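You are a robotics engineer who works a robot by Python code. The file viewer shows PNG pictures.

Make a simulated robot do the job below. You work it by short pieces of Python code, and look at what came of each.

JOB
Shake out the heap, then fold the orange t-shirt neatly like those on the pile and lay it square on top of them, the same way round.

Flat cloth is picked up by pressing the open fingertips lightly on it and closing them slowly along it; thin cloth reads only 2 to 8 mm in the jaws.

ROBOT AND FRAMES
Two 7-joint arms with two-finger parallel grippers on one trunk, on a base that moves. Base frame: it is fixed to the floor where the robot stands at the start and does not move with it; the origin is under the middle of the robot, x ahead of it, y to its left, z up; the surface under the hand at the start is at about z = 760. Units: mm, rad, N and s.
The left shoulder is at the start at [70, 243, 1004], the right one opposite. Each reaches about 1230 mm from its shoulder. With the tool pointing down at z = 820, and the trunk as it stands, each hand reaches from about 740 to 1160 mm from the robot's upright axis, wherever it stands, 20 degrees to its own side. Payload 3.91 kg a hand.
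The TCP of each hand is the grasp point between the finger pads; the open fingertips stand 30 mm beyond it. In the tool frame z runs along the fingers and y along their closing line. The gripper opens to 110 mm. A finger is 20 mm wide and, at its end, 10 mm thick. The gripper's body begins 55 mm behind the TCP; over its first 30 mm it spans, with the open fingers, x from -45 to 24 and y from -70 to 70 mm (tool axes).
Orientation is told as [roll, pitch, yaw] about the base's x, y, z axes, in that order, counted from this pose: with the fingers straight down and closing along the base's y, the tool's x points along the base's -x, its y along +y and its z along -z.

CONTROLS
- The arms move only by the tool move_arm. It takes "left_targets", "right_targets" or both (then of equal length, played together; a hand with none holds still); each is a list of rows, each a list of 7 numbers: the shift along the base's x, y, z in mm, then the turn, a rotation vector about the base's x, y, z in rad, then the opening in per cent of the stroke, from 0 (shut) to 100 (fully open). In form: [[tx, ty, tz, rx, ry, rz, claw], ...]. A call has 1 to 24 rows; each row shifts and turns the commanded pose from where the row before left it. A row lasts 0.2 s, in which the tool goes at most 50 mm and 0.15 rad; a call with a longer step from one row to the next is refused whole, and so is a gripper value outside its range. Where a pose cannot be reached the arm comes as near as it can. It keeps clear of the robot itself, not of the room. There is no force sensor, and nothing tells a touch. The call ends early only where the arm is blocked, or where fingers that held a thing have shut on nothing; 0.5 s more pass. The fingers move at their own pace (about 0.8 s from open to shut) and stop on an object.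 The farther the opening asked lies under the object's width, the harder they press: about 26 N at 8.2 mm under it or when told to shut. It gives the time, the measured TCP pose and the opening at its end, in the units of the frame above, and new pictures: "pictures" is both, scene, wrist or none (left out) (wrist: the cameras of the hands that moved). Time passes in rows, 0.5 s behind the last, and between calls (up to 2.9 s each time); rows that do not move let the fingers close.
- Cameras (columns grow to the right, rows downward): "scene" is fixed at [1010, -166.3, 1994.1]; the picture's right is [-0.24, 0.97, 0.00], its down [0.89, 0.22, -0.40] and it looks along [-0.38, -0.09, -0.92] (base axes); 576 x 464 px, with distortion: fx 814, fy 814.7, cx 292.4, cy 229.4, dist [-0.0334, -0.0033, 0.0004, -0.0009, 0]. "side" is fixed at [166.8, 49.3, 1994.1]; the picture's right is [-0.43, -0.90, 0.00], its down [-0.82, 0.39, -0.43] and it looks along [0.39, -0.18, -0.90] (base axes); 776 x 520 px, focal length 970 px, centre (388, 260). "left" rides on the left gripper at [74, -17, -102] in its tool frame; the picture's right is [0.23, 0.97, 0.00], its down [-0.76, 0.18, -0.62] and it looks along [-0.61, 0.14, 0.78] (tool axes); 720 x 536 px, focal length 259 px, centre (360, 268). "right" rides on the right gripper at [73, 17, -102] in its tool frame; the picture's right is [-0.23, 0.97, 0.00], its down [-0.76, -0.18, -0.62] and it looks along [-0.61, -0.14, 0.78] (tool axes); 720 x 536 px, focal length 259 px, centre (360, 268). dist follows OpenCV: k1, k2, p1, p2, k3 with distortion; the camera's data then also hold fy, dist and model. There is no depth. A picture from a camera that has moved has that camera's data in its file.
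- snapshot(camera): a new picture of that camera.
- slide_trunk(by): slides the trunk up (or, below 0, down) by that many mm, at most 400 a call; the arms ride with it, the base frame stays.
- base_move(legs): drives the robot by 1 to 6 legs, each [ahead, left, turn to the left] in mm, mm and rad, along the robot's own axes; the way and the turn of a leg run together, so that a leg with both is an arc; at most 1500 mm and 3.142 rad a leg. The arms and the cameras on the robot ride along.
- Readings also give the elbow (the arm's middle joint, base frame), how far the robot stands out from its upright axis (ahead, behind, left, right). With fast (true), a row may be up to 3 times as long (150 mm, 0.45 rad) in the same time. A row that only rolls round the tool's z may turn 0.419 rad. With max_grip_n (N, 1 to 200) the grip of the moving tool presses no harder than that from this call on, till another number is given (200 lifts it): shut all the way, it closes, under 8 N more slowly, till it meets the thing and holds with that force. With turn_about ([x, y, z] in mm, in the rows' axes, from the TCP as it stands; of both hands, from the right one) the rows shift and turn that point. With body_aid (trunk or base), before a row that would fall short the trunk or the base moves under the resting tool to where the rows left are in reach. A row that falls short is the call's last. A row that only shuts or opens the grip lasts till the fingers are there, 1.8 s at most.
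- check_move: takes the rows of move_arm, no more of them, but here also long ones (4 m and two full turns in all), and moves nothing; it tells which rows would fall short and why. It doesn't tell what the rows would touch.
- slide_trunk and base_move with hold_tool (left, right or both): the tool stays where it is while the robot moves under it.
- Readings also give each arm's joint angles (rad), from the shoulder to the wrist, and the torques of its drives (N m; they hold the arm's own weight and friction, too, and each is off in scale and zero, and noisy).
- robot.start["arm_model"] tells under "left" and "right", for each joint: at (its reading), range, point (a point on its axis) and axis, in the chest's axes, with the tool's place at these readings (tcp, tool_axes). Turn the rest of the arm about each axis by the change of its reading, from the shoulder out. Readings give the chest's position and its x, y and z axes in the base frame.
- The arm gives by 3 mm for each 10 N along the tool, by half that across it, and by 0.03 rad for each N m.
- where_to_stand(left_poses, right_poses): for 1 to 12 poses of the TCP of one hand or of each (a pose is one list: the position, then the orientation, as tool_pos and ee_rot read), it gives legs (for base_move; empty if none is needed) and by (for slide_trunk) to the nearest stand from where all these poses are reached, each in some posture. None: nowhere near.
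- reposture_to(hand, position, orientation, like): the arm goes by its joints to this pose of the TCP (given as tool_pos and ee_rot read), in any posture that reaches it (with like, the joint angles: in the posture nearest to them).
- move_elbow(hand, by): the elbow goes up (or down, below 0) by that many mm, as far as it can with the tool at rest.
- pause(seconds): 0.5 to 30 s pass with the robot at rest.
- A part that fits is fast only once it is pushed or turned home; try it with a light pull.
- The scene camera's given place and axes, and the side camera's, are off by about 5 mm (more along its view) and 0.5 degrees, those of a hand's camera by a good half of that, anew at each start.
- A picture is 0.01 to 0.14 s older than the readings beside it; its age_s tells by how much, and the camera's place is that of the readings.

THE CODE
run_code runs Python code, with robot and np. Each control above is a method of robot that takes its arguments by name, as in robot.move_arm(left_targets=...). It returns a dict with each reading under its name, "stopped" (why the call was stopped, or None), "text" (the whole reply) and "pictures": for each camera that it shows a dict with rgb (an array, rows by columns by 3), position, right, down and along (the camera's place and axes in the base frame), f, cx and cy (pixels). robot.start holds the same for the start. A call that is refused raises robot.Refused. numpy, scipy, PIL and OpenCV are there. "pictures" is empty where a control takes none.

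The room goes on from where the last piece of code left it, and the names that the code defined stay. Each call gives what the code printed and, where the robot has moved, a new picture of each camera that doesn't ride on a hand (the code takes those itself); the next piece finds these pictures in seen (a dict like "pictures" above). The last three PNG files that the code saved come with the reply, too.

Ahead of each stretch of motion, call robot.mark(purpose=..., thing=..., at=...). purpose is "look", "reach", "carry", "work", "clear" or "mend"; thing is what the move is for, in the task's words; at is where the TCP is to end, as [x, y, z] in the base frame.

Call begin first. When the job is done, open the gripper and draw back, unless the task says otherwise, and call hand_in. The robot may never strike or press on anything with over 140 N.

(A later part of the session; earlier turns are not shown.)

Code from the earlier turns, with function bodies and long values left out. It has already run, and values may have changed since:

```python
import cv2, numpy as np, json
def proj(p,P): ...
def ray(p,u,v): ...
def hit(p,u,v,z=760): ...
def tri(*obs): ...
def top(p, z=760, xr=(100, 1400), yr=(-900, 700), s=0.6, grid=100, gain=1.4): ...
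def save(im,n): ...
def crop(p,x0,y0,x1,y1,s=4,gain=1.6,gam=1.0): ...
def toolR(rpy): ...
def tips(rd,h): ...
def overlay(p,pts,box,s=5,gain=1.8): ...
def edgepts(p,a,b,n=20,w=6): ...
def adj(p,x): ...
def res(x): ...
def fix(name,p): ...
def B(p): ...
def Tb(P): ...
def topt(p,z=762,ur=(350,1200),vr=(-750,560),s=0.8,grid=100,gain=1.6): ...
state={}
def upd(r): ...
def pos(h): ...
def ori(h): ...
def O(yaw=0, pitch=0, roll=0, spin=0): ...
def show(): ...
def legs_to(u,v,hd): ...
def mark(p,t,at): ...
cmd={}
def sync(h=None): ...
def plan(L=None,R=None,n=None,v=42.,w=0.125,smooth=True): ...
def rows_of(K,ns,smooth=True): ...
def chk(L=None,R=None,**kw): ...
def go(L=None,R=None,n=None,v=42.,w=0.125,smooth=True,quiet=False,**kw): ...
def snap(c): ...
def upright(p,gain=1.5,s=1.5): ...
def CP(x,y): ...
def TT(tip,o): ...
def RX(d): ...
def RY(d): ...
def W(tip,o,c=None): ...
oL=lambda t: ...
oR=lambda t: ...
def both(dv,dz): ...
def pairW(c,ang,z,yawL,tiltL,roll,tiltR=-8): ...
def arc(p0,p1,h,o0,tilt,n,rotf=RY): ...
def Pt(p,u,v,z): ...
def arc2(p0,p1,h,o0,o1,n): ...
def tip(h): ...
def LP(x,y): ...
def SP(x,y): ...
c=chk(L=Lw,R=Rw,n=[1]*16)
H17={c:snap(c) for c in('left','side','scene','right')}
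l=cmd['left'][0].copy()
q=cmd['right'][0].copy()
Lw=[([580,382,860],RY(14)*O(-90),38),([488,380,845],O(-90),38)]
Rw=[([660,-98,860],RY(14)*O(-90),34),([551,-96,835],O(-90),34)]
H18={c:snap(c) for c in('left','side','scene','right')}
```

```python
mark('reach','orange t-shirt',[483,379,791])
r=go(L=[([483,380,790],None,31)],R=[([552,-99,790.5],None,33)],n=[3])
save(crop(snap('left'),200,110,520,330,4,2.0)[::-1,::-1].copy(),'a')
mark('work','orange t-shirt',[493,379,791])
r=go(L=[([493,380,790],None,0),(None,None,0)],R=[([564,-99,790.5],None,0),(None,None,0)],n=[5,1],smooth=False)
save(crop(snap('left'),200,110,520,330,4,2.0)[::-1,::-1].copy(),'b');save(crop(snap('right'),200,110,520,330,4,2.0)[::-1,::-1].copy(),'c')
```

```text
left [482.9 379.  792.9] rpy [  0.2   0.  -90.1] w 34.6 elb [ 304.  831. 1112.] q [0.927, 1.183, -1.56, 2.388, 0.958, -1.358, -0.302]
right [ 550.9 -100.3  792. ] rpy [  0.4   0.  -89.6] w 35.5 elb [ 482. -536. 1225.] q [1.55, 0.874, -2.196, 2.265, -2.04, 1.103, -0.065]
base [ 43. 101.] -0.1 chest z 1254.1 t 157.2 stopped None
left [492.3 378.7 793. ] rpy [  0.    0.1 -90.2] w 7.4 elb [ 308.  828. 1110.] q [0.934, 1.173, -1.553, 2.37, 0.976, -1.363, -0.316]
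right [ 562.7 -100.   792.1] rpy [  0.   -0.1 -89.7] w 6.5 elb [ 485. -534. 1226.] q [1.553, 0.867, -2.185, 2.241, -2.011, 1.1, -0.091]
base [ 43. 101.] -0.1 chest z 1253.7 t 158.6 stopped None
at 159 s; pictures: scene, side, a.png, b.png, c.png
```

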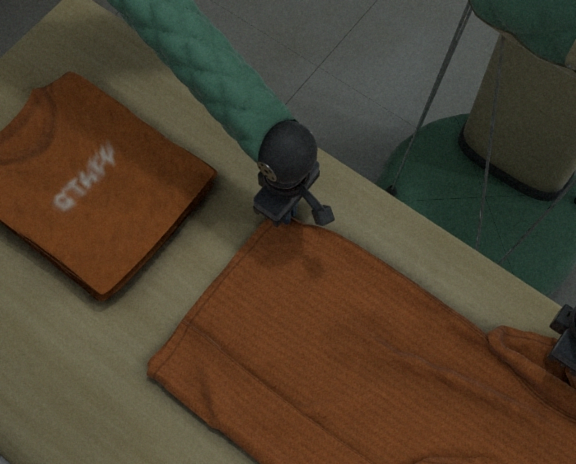

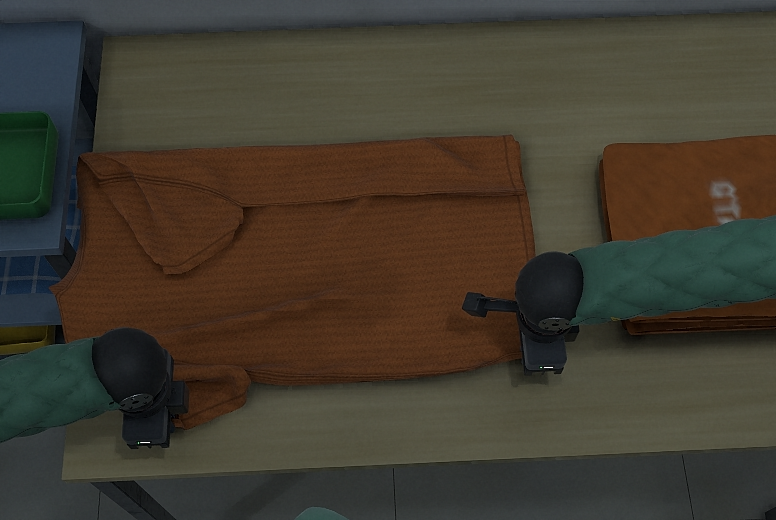

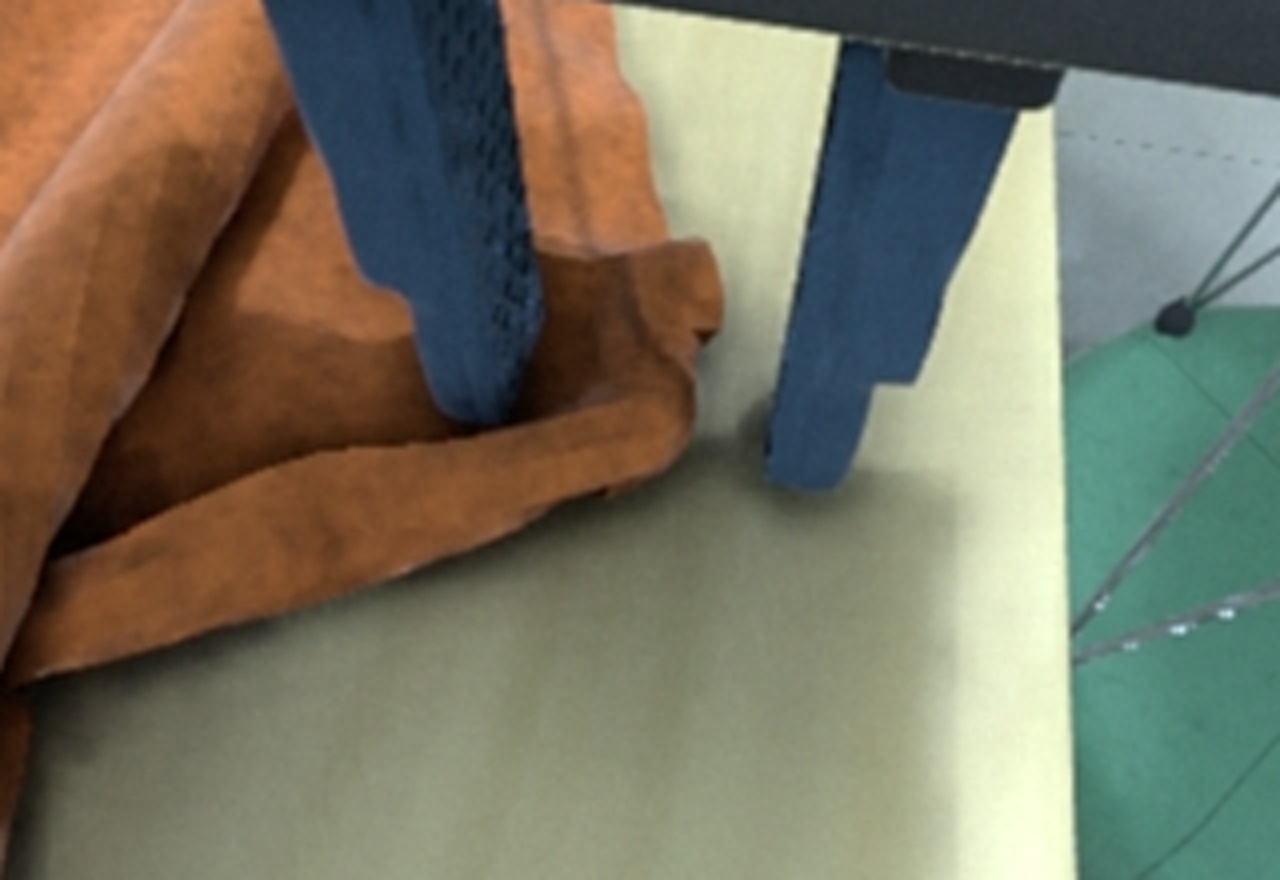

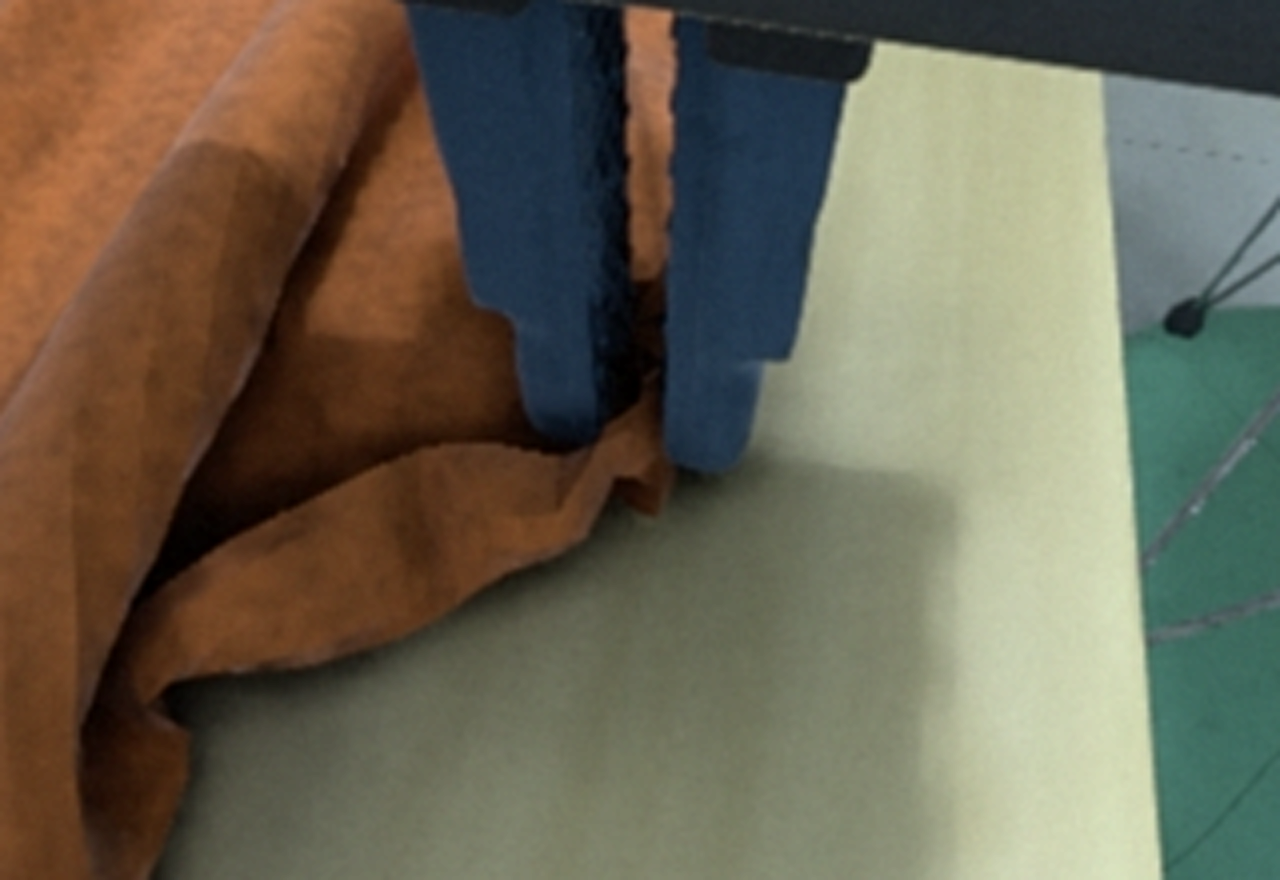

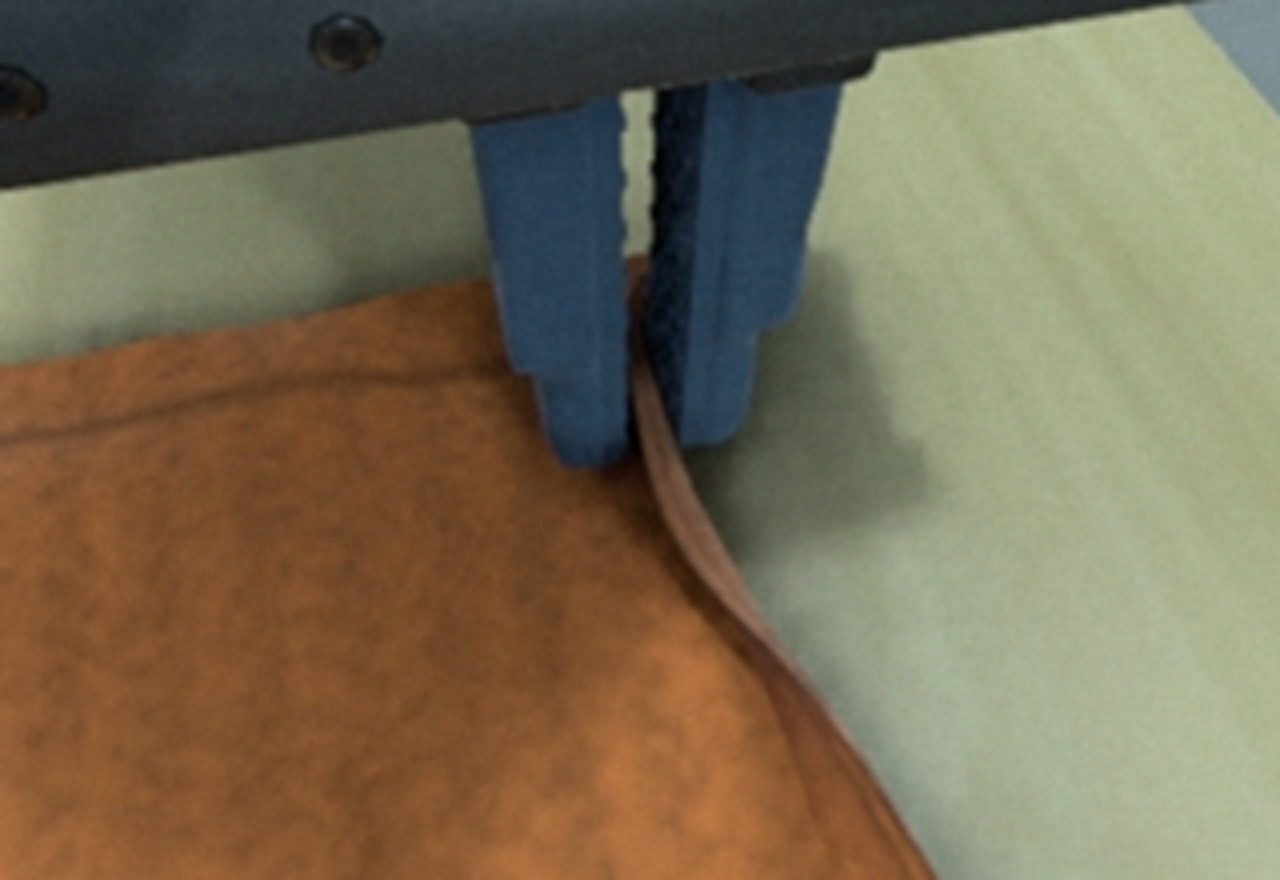

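```python
sync();cmd['left'][0][2]-=2.0;cmd['right'][0][2]-=1.0
Lw=[W([482,382,782],RY(-5)*O(-90)),W([466,385,796],RY(-10)*O(-90)),W([460,386,808],RY(-12)*O(-90))]+arc2([460,386,808],[790,388,790],115,RY(-12)*O(-90),RY(-32)*O(-90),17)
Rw=[W([562,-100,769],O(-90)),W([560,-101,774],O(-90)),W([560,-102,778],O(-90))]+arc2([560,-102,778],[706,-103,780],45,O(-90),RY(-30)*O(-90),17)
c=chk(L=Lw,R=Rw,n=[1]*20)
if 'every row' in c['text']:
    mark('work','orange t-shirt',Lw[-1][0])
    r=go(L=Lw,R=Rw,n=[1]*20,smooth=False)
H19={c:snap(c) for c in('left','side','scene','right')}
save(topt(H19['side'],770,(480,1000),(-180,560),1.5,50,2.0),'a');save(upright(H19['left']),'b');save(topt(H19['scene'],770,(480,1000),(-180,560),1.5,50,2.0),'c')
```

```text
check 20 [1, 1, 1, 1, 1, 1, 1, 1, 1, 1, 1, 1, 1, 1, 1, 1, 1, 1, 1, 1] every row is in reach
left [806.  388.4 815.4] rpy [-31.8  -0.  -89.7] w 2.6 elb [ 504.  682. 1094.] q [1.175, 0.742, -1.464, 1.447, 1.658, -1.787, -0.845]
right [ 722.3 -102.8  804.3] rpy [-30.1   0.  -90.1] w 2.3 elb [ 551. -458. 1222.] q [1.538, 0.686, -2.061, 1.684, -1.218, 1.368, -0.696]
base [ 43. 101.] -0.1 chest z 1252.8 t 163.7 stopped None
at 164 s; pictures: scene, side, a.png, b.png, c.png
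```

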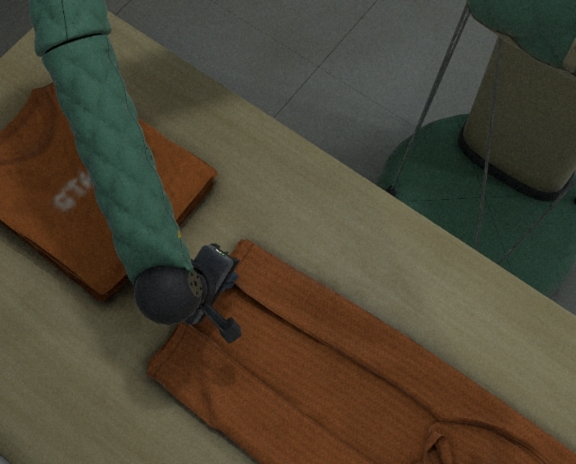

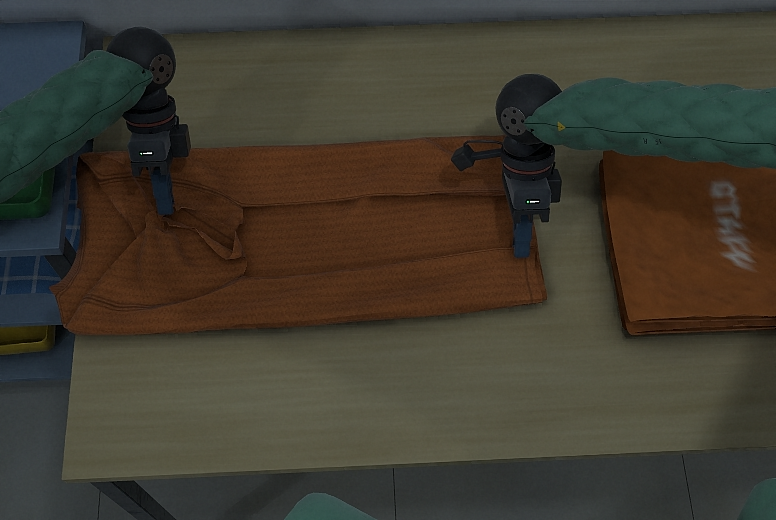

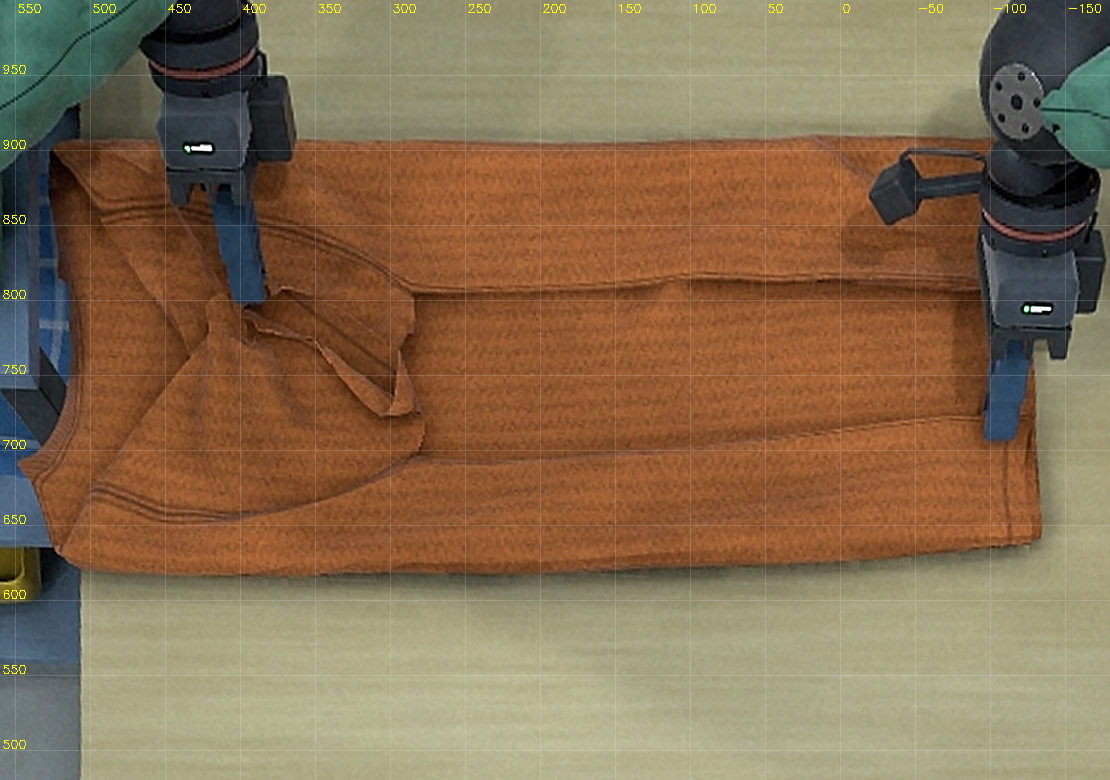

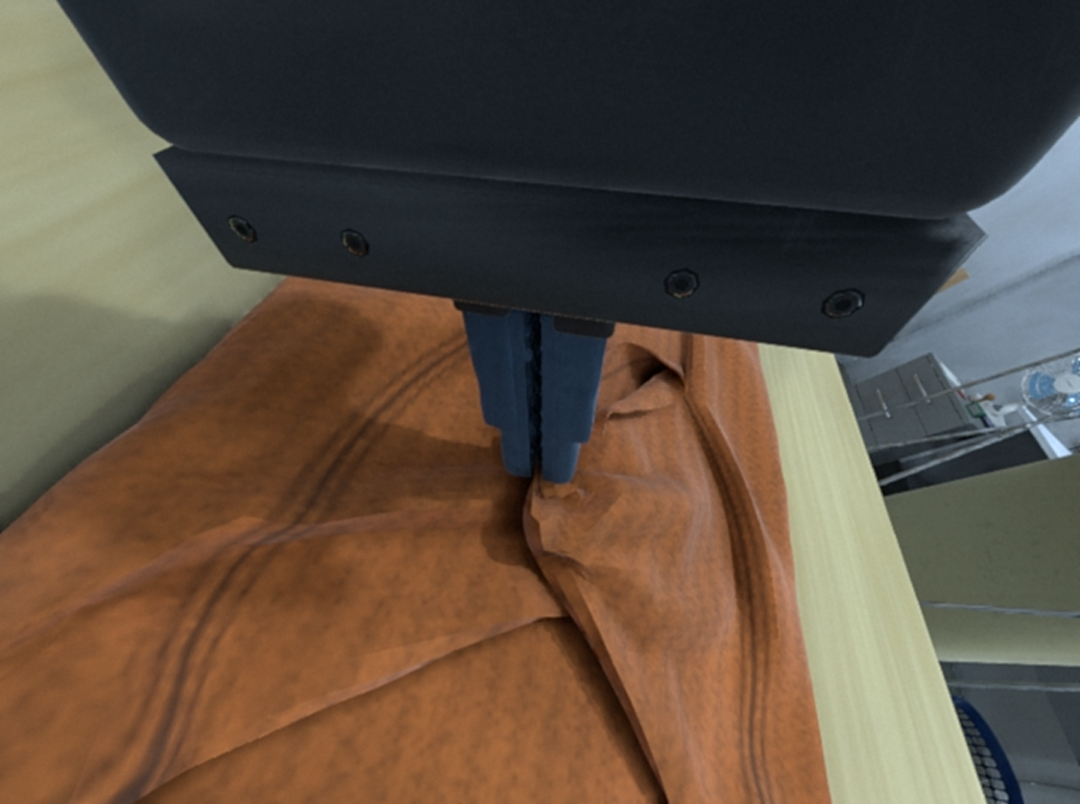

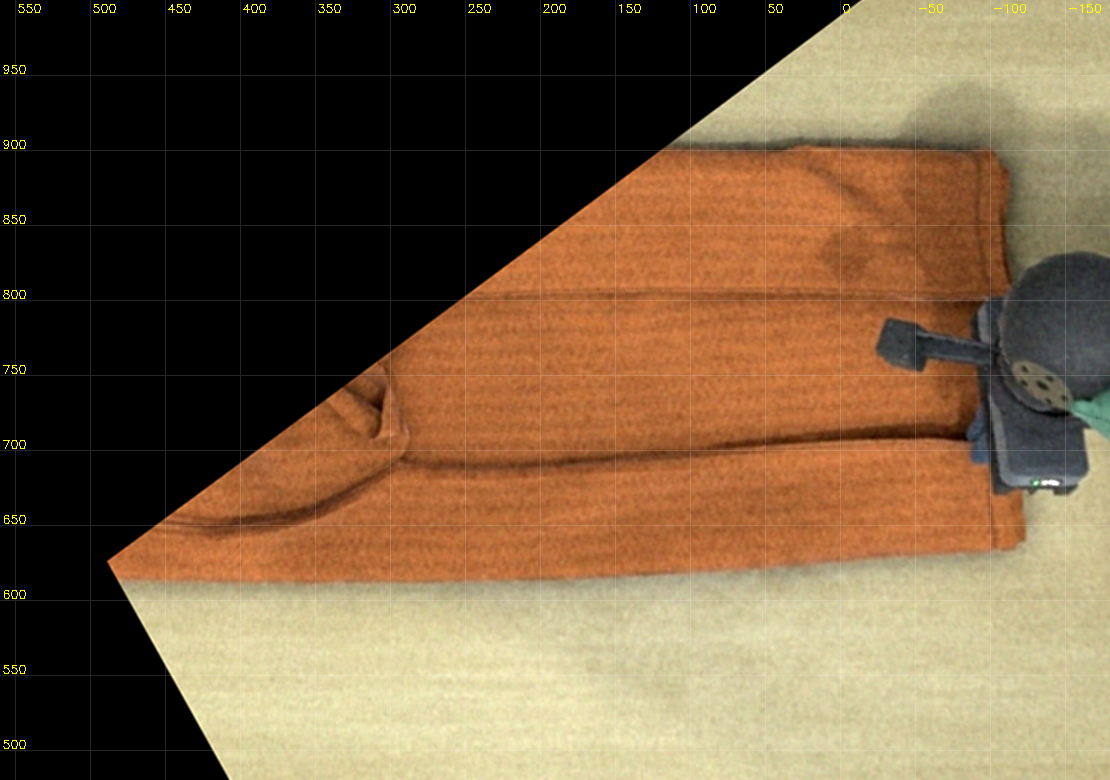

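```python
l=cmd['left'][0].copy();q=cmd['right'][0].copy()
mark('work','orange t-shirt',l+[35,2,0])
r=go(L=[(l+[17,1,5],None,0),(l+[35,2,0],None,0)],R=[(q+[1,0,0],None,0),(q+[2,0,0],None,0)],n=[2,2])
H19={c:snap(c) for c in('left','side','scene','right')}
save(topt(H19['side'],770,(480,1000),(-180,560),1.5,50,2.0),'a');save(upright(H19['left']),'b');save(crop(H19['side'],105,180,275,300,7,3.0),'c')
```

```text
left [840.9 389.9 815.9] rpy [-31.8  -0.  -89.7] w 2.6 elb [ 522.  661. 1093.] q [1.189, 0.689, -1.457, 1.34, 1.648, -1.808, -0.901]
right [ 723.7 -103.2  804.2] rpy [-30.    0.  -90.1] w 2.3 elb [ 551. -457. 1222.] q [1.538, 0.684, -2.059, 1.681, -1.218, 1.37, -0.7]
base [ 43. 101.] -0.1 chest z 1252.8 t 165.5 stopped None
at 166 s; pictures: scene, side, a.png, b.png, c.png
```

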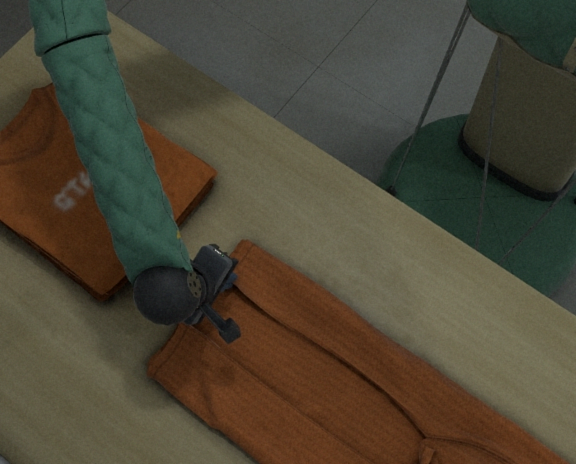

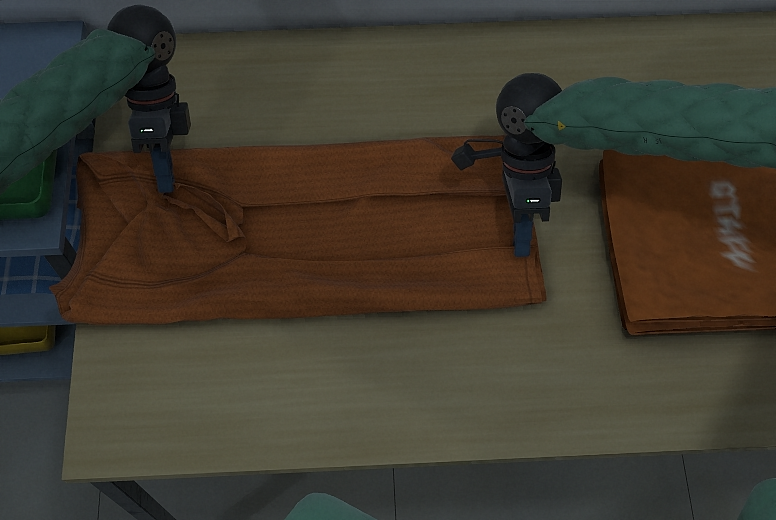

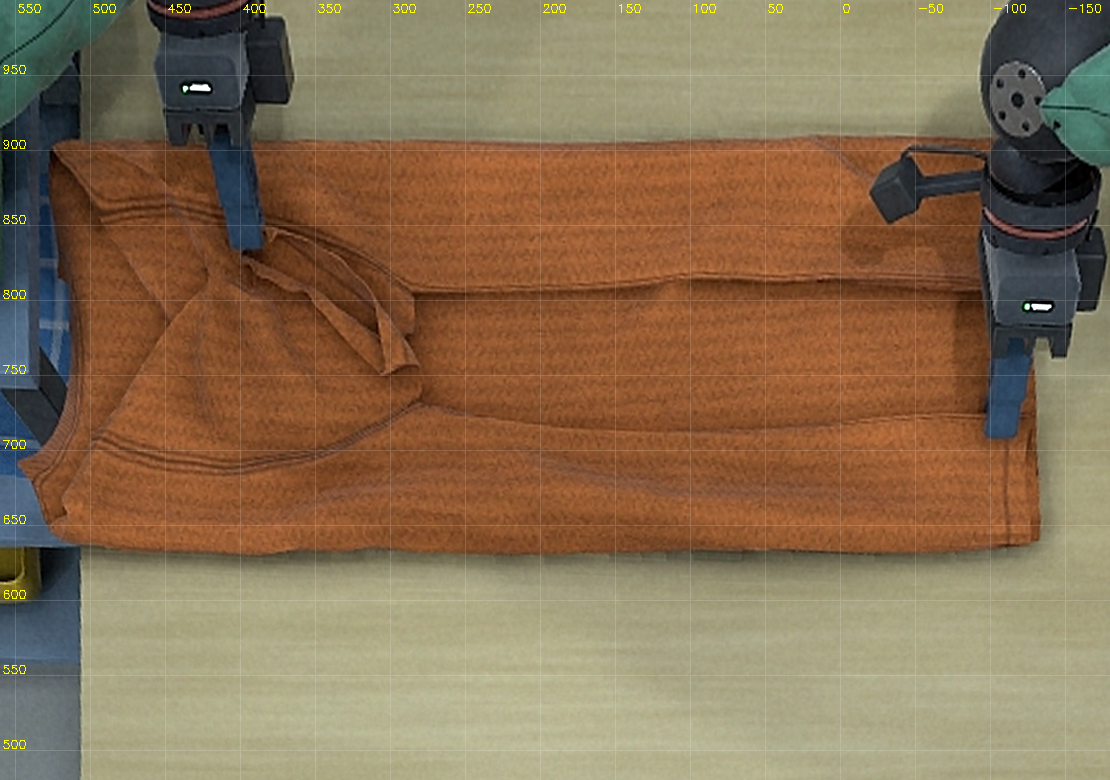

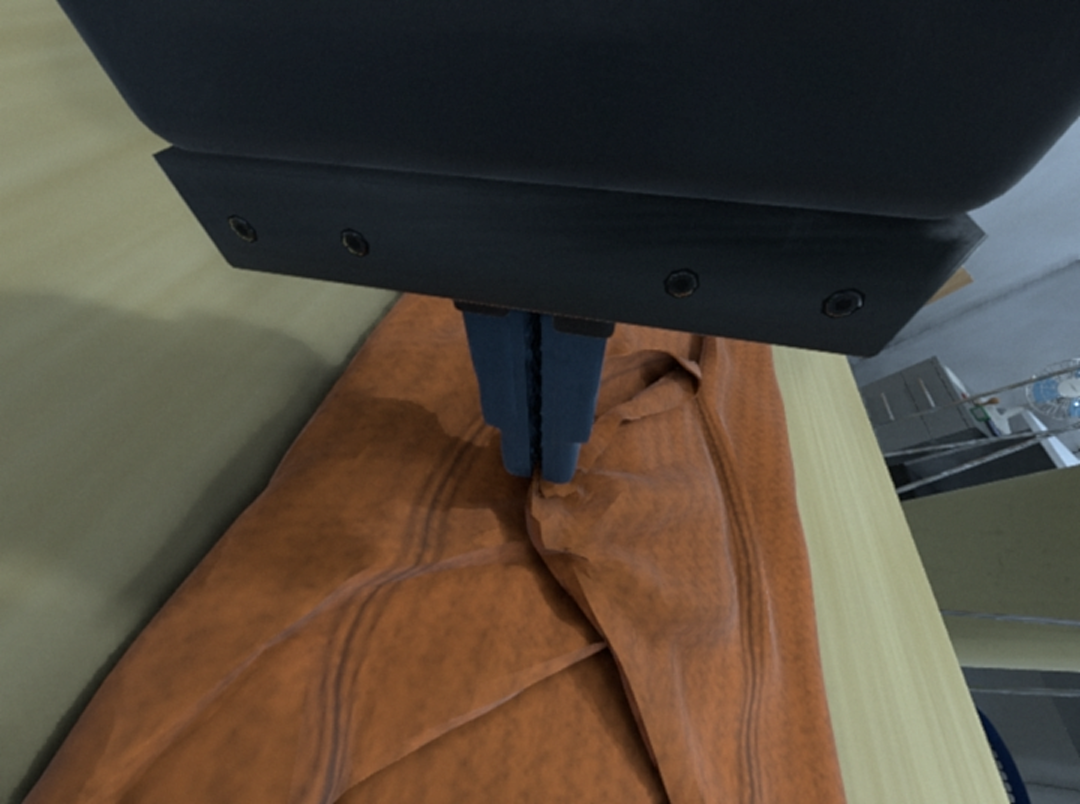

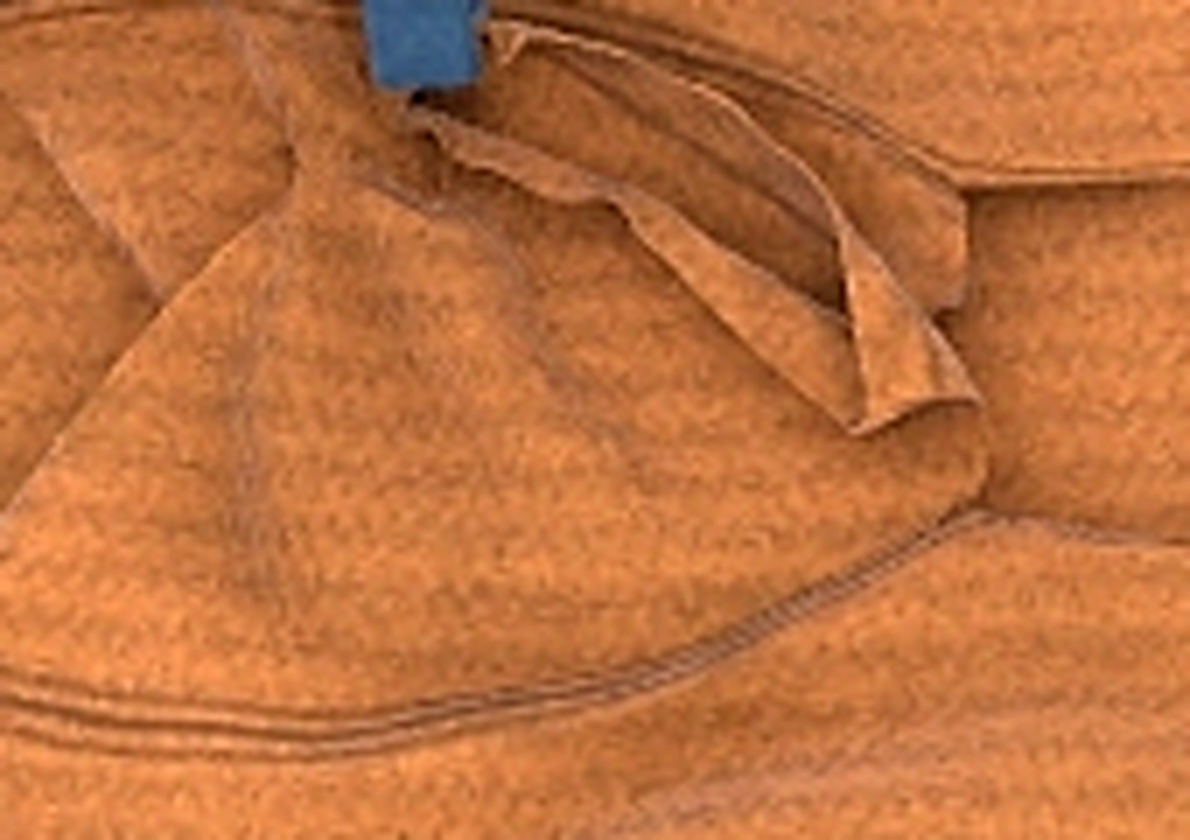

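```python
l=cmd['left'][0].copy();q=cmd['right'][0].copy()
mark('clear','orange t-shirt',l+[25,0,28])
r=go(L=[(l+[2,0,1],None,22),(l+[22,0,28],None,28)],R=[(q+[2,0,1],None,22),(q+[20,0,28],None,28)],n=[2,2],smooth=False,quiet=True)
oHL=RX(5)*O(-180);oHR=RX(5)*O(0)
Lw=[([872,170,890],RY(-12)*O(-135),38),([868,-110,860],oHL,38)]
Rw=[([700,-108,870],RY(-12)*O(-45),38),([672,-115,860],oHR,38)]
c=chk(L=Lw,R=Rw)
if 'every row' in c['text']:
    mark('reach','orange t-shirt',[868,-110,860])
    r=go(L=Lw,R=Rw)
H20={c:snap(c) for c in('left','side','scene','right')}
save(topt(H20['side'],770,(480,1000),(-180,560),1.5,50,2.0),'a');save(np.vstack([upright(H20['left'],s=1.2),upright(H20['right'],s=1.2)]),'b')
save(np.hstack([topt(H20['left'],766,(600,940),(-190,-30),3,25),topt(H20['right'],766,(600,940),(-190,-30),3,25)]),'c')
```

```text
check 14 [7, 7] every row is in reach
left [ 867.3 -109.4  860.7] rpy [-5.200e+00 -1.000e-01 -1.798e+02] w 41.7 elb [ 637.  324. 1120.] q [1.321, 0.03, -1.578, 1.203, 1.302, -1.545, -1.95]
right [ 672.7 -116.6  858.1] rpy [ 5.2  0.2 -0.1] w 42.2 elb [ 469. -548. 1252.] q [1.611, 0.913, -2.04, 2.096, -1.752, 1.098, -1.932]
base [ 43. 101.] -0.1 chest z 1253.0 t 170.7 stopped None
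at 171 s; pictures: scene, side, a.png, b.png, c.png
```

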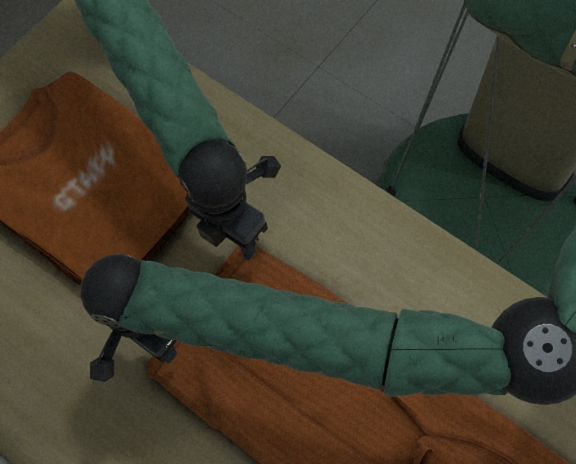

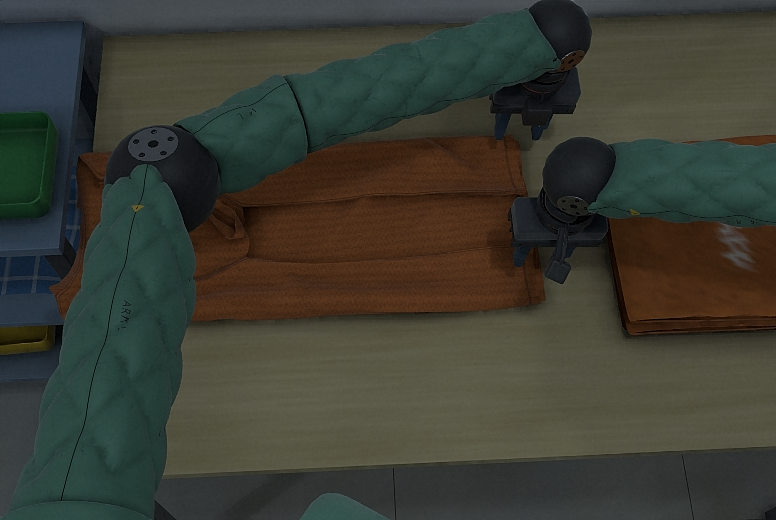

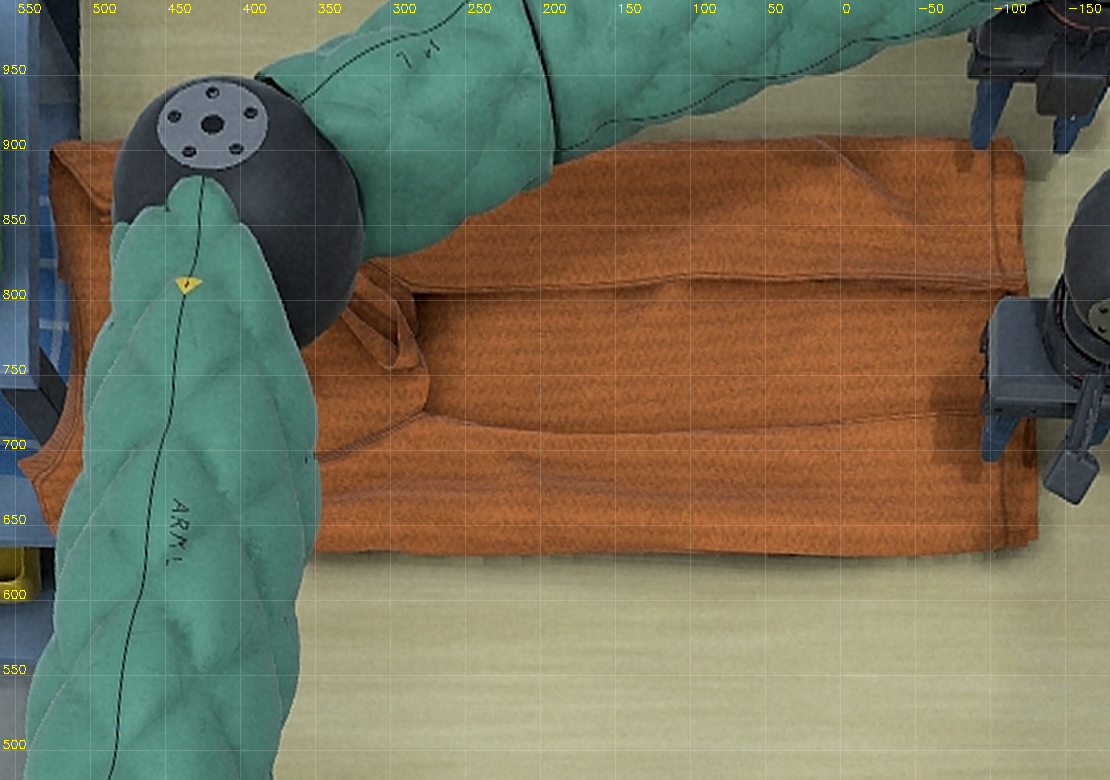

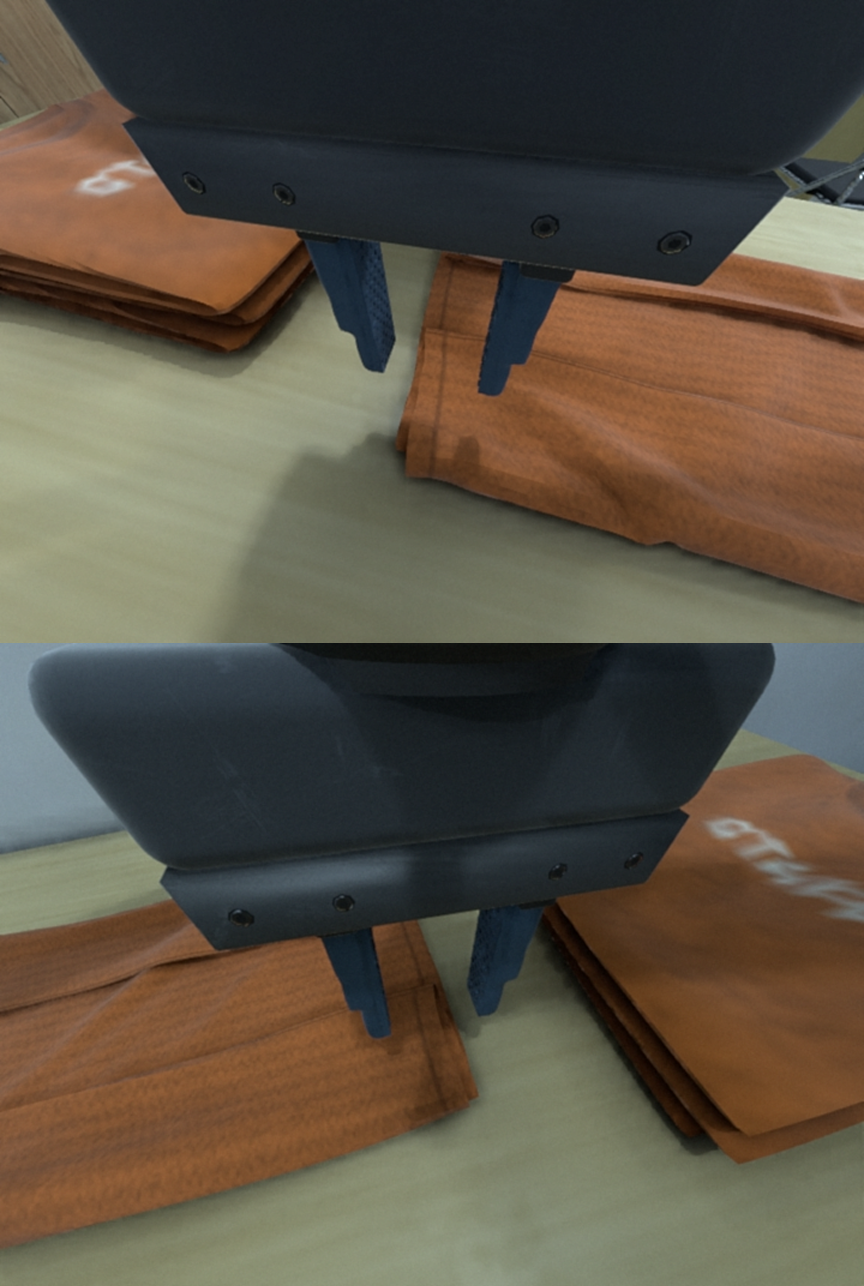

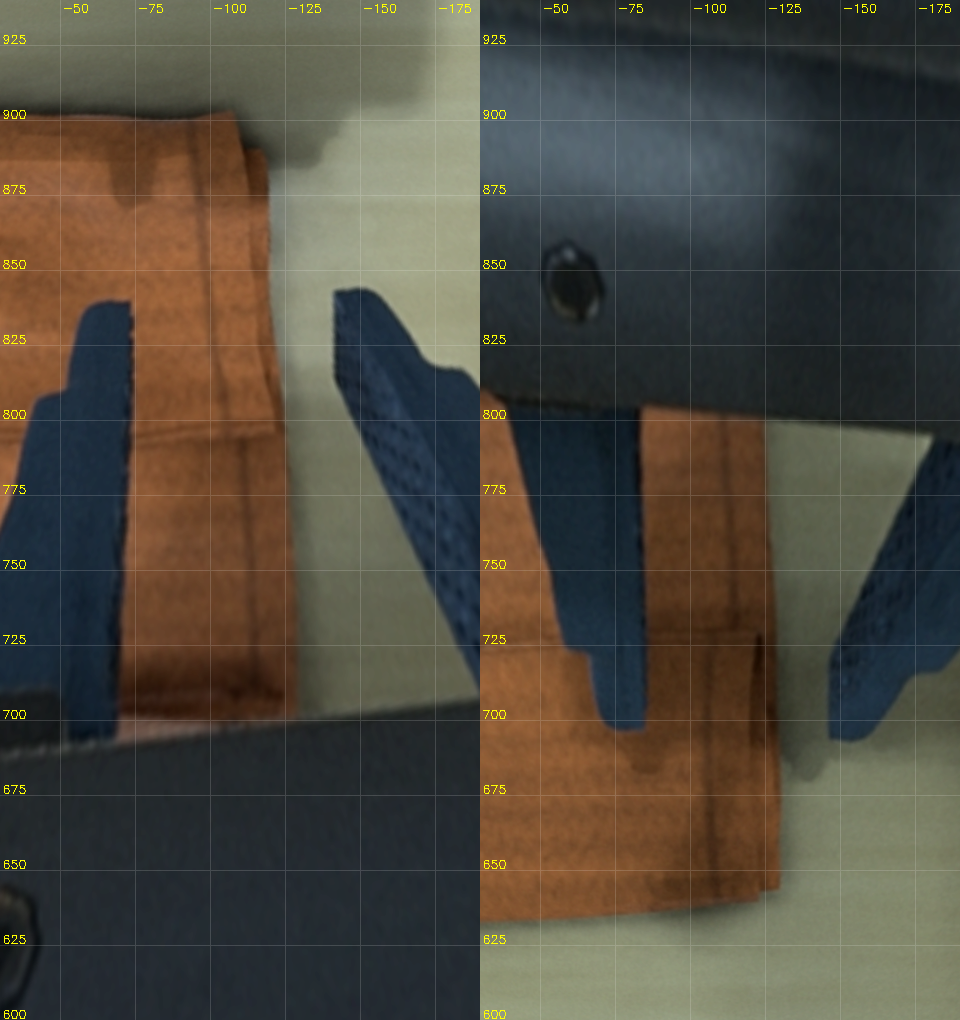

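```python
offL=pos('left')-cmd['left'][0];offR=pos('right')-cmd['right'][0];print(offL,offR)
sync()
mark('reach','orange t-shirt',[868,-111,792])
r=go(L=[W([868,-109,785],oHL,38),W([868,-109,762],oHL,38)],R=[W([672,-119,785],oHR,38),W([672,-119,762],oHR,38)],n=[2,2])
mark('work','orange t-shirt',[868,-97,791])
r=go(L=[W([868,-94,760.7],oHL,0),(None,None,0)],R=[W([672,-104,760.7],oHR,0),(None,None,0)],n=[5,1],smooth=False)
save(crop(snap('left'),200,110,520,330,4,2.0)[::-1,::-1].copy(),'b');save(crop(snap('right'),200,110,520,330,4,2.0)[::-1,::-1].copy(),'c')
```

```text
[-0.70112865  0.58250711  0.7       ] [ 0.74229819 -1.60844833 -1.9       ]
left [ 867.5 -111.9  792.2] rpy [ -4.9   0.2 179.7] w 41.9 elb [ 626.  310. 1083.] q [1.253, 0.005, -1.606, 1.131, 1.25, -1.477, -1.986]
right [ 672.3 -121.6  792.7] rpy [ 5.  -0.1 -0.1] w 42.2 elb [ 480. -538. 1222.] q [1.536, 0.885, -2.08, 2.037, -1.834, 1.026, -1.923]
base [ 43. 101.] -0.1 chest z 1251.9 t 172.1 stopped None
left [867.6 -97.9 793.1] rpy [ -4.7   0.  179.7] w 4.2 elb [ 626.  324. 1082.] q [1.251, 0.031, -1.6, 1.155, 1.251, -1.477, -1.99]
right [ 672.3 -106.9  793.5] rpy [ 4.9  0.  -0.1] w 8.6 elb [ 489. -529. 1219.] q [1.529, 0.859, -2.07, 2.035, -1.833, 1.033, -1.901]
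base [ 43. 101.] -0.1 chest z 1251.9 t 173.6 stopped None
at 174 s; pictures: scene, side, b.png, c.png
```

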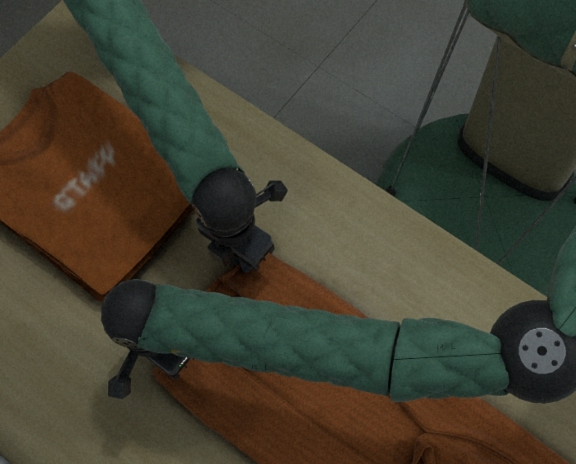

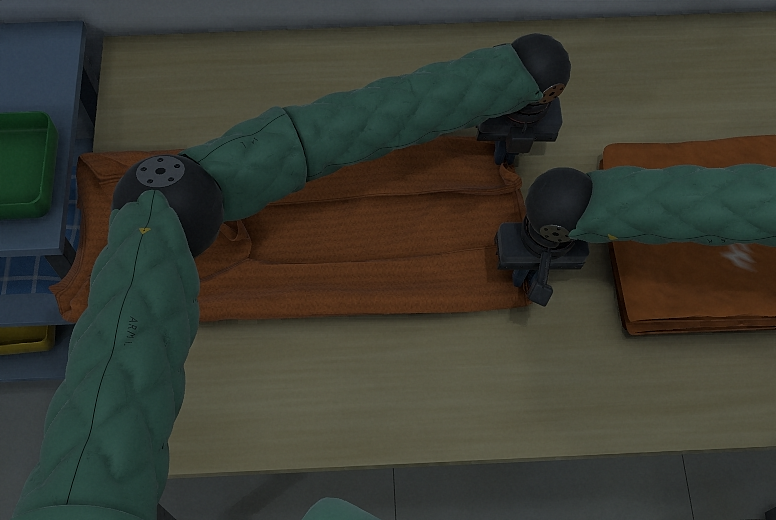

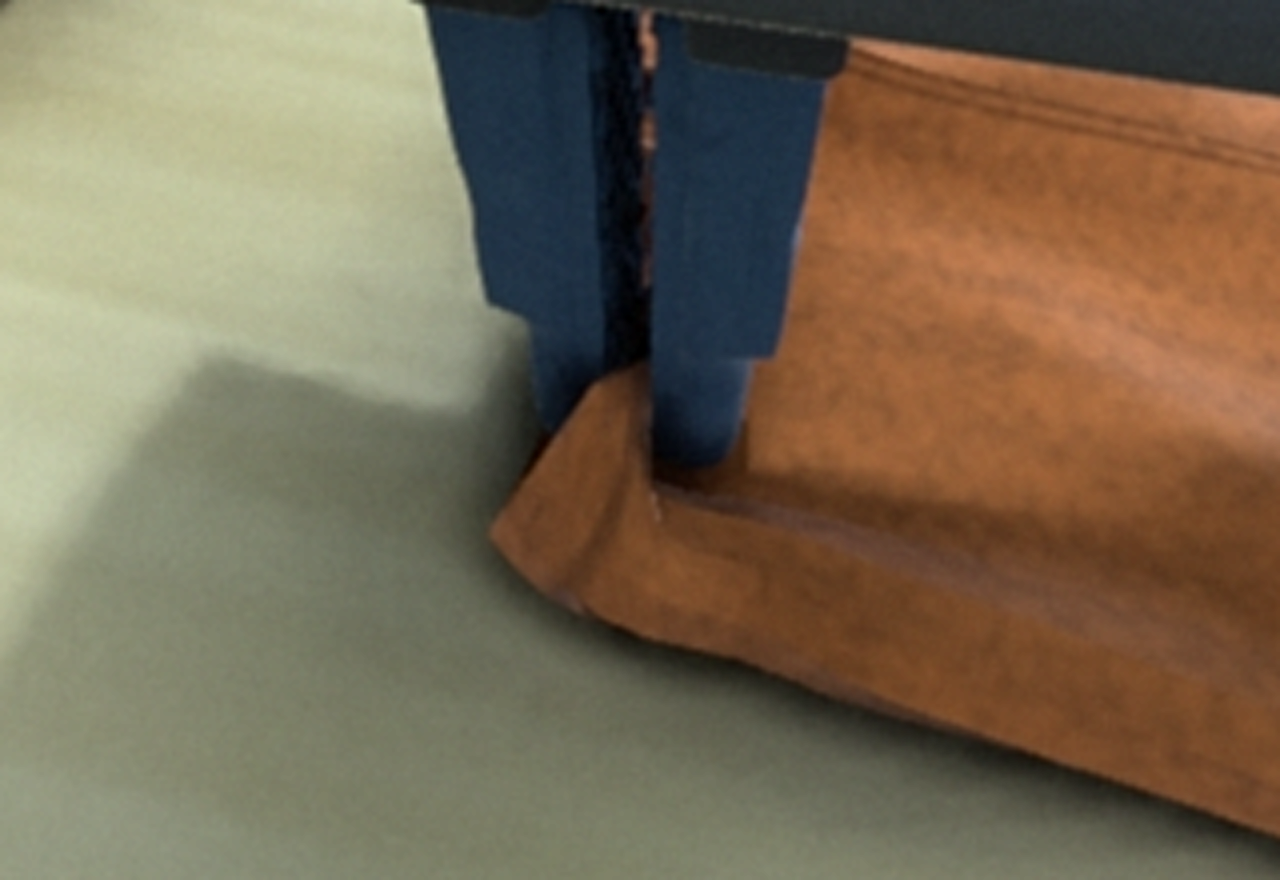

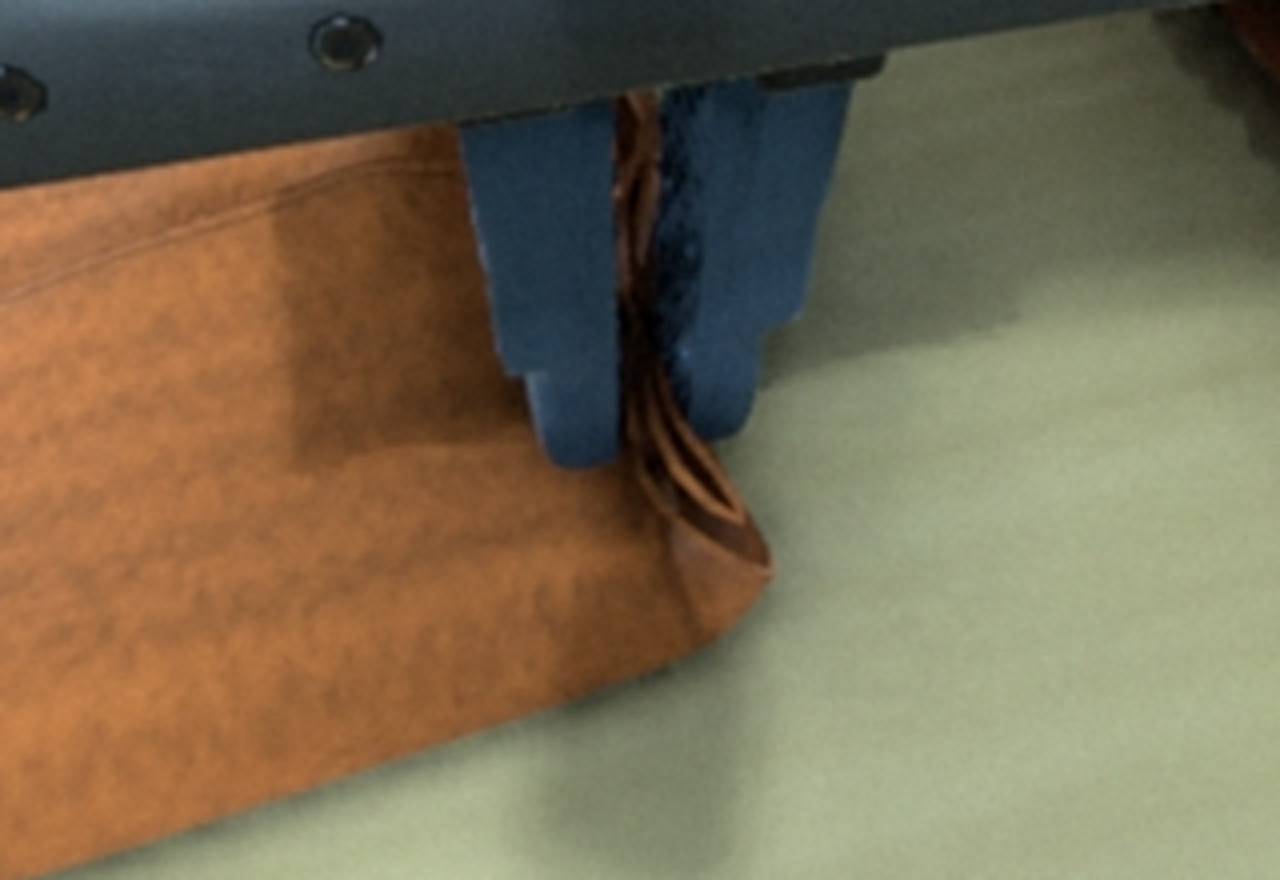

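```python
sync();cmd['left'][0][2]-=2.3;cmd['right'][0][2]-=2.7
def two(v,h,t,uL=868,uR=672,dv=-6): return W([uL,v,760+h],RX(t)*O(-180),0),W([uR,v+dv,760+h],RX(t)*O(0),0)
P1=[two(-104,26,10),two(-150,72,18),two(-215,120,22)]
P2=[two(-190,175,20),two(-120,228,14),two(20,272,2),two(160,228,-10),two(262,125,-20)]
al=P1+P2
c=chk(L=[a for a,b in al],R=[b for a,b in al],n=[2,3,3,2,3,4,4,3])
if 'every row' in c['text']:
    mark('work','orange t-shirt',P2[-1][0][0])
    r=go(L=[a for a,b in P1],R=[b for a,b in P1],n=[2,3,4])
    print(state['left_width'],state['right_width'])
    save(topt(snap('scene'),770,(480,1000),(-300,460),1.5,50,2.0),'c')
    if min(state['left_width'],state['right_width'])>1.5:
        r=go(L=[a for a,b in P2],R=[b for a,b in P2],n=[2,3,5,5,5])
H21={c:snap(c) for c in('left','side','scene','right')}
save(topt(H21['side'],768,(480,1000),(-180,560),1.5,50,2.0),'a');save(np.vstack([upright(H21['left'],s=1.2),upright(H21['right'],s=1.2)]),'b')
```

```text
check 24 [2, 3, 3, 2, 3, 4, 4, 3] every row is in reach
left [ 869.5 -224.3  906.5] rpy [ -22.2    0.2 -179.7] w 4.0 elb [ 605.  136. 1166.] q [1.4, -0.326, -1.658, 0.768, 1.3, -1.768, -2.032]
right [ 672.6 -231.3  907.5] rpy [21.7  0.4 -0.1] w 3.5 elb [ 333. -635. 1252.] q [1.627, 1.216, -1.97, 2.073, -1.445, 0.983, -2.388]
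base [ 43. 101.] -0.1 chest z 1253.3 t 176.2 stopped None
4.0 3.5
left [868.2 274.8 912.1] rpy [  19.9    0.2 -179.9] w 3.9 elb [ 500.  689. 1101.] q [1.171, 0.756, -1.292, 1.653, 1.504, -1.323, -2.314]
right [672.2 267.2 912.9] rpy [-19.9  -0.1   0.3] w 3.5 elb [ 651. -123. 1313.] q [1.709, 0.031, -2.012, 1.712, -1.478, 1.468, -1.515]
base [ 43. 101.] -0.1 chest z 1254.2 t 181.5 stopped None
at 182 s; pictures: scene, side, c.png, a.png, b.png
```

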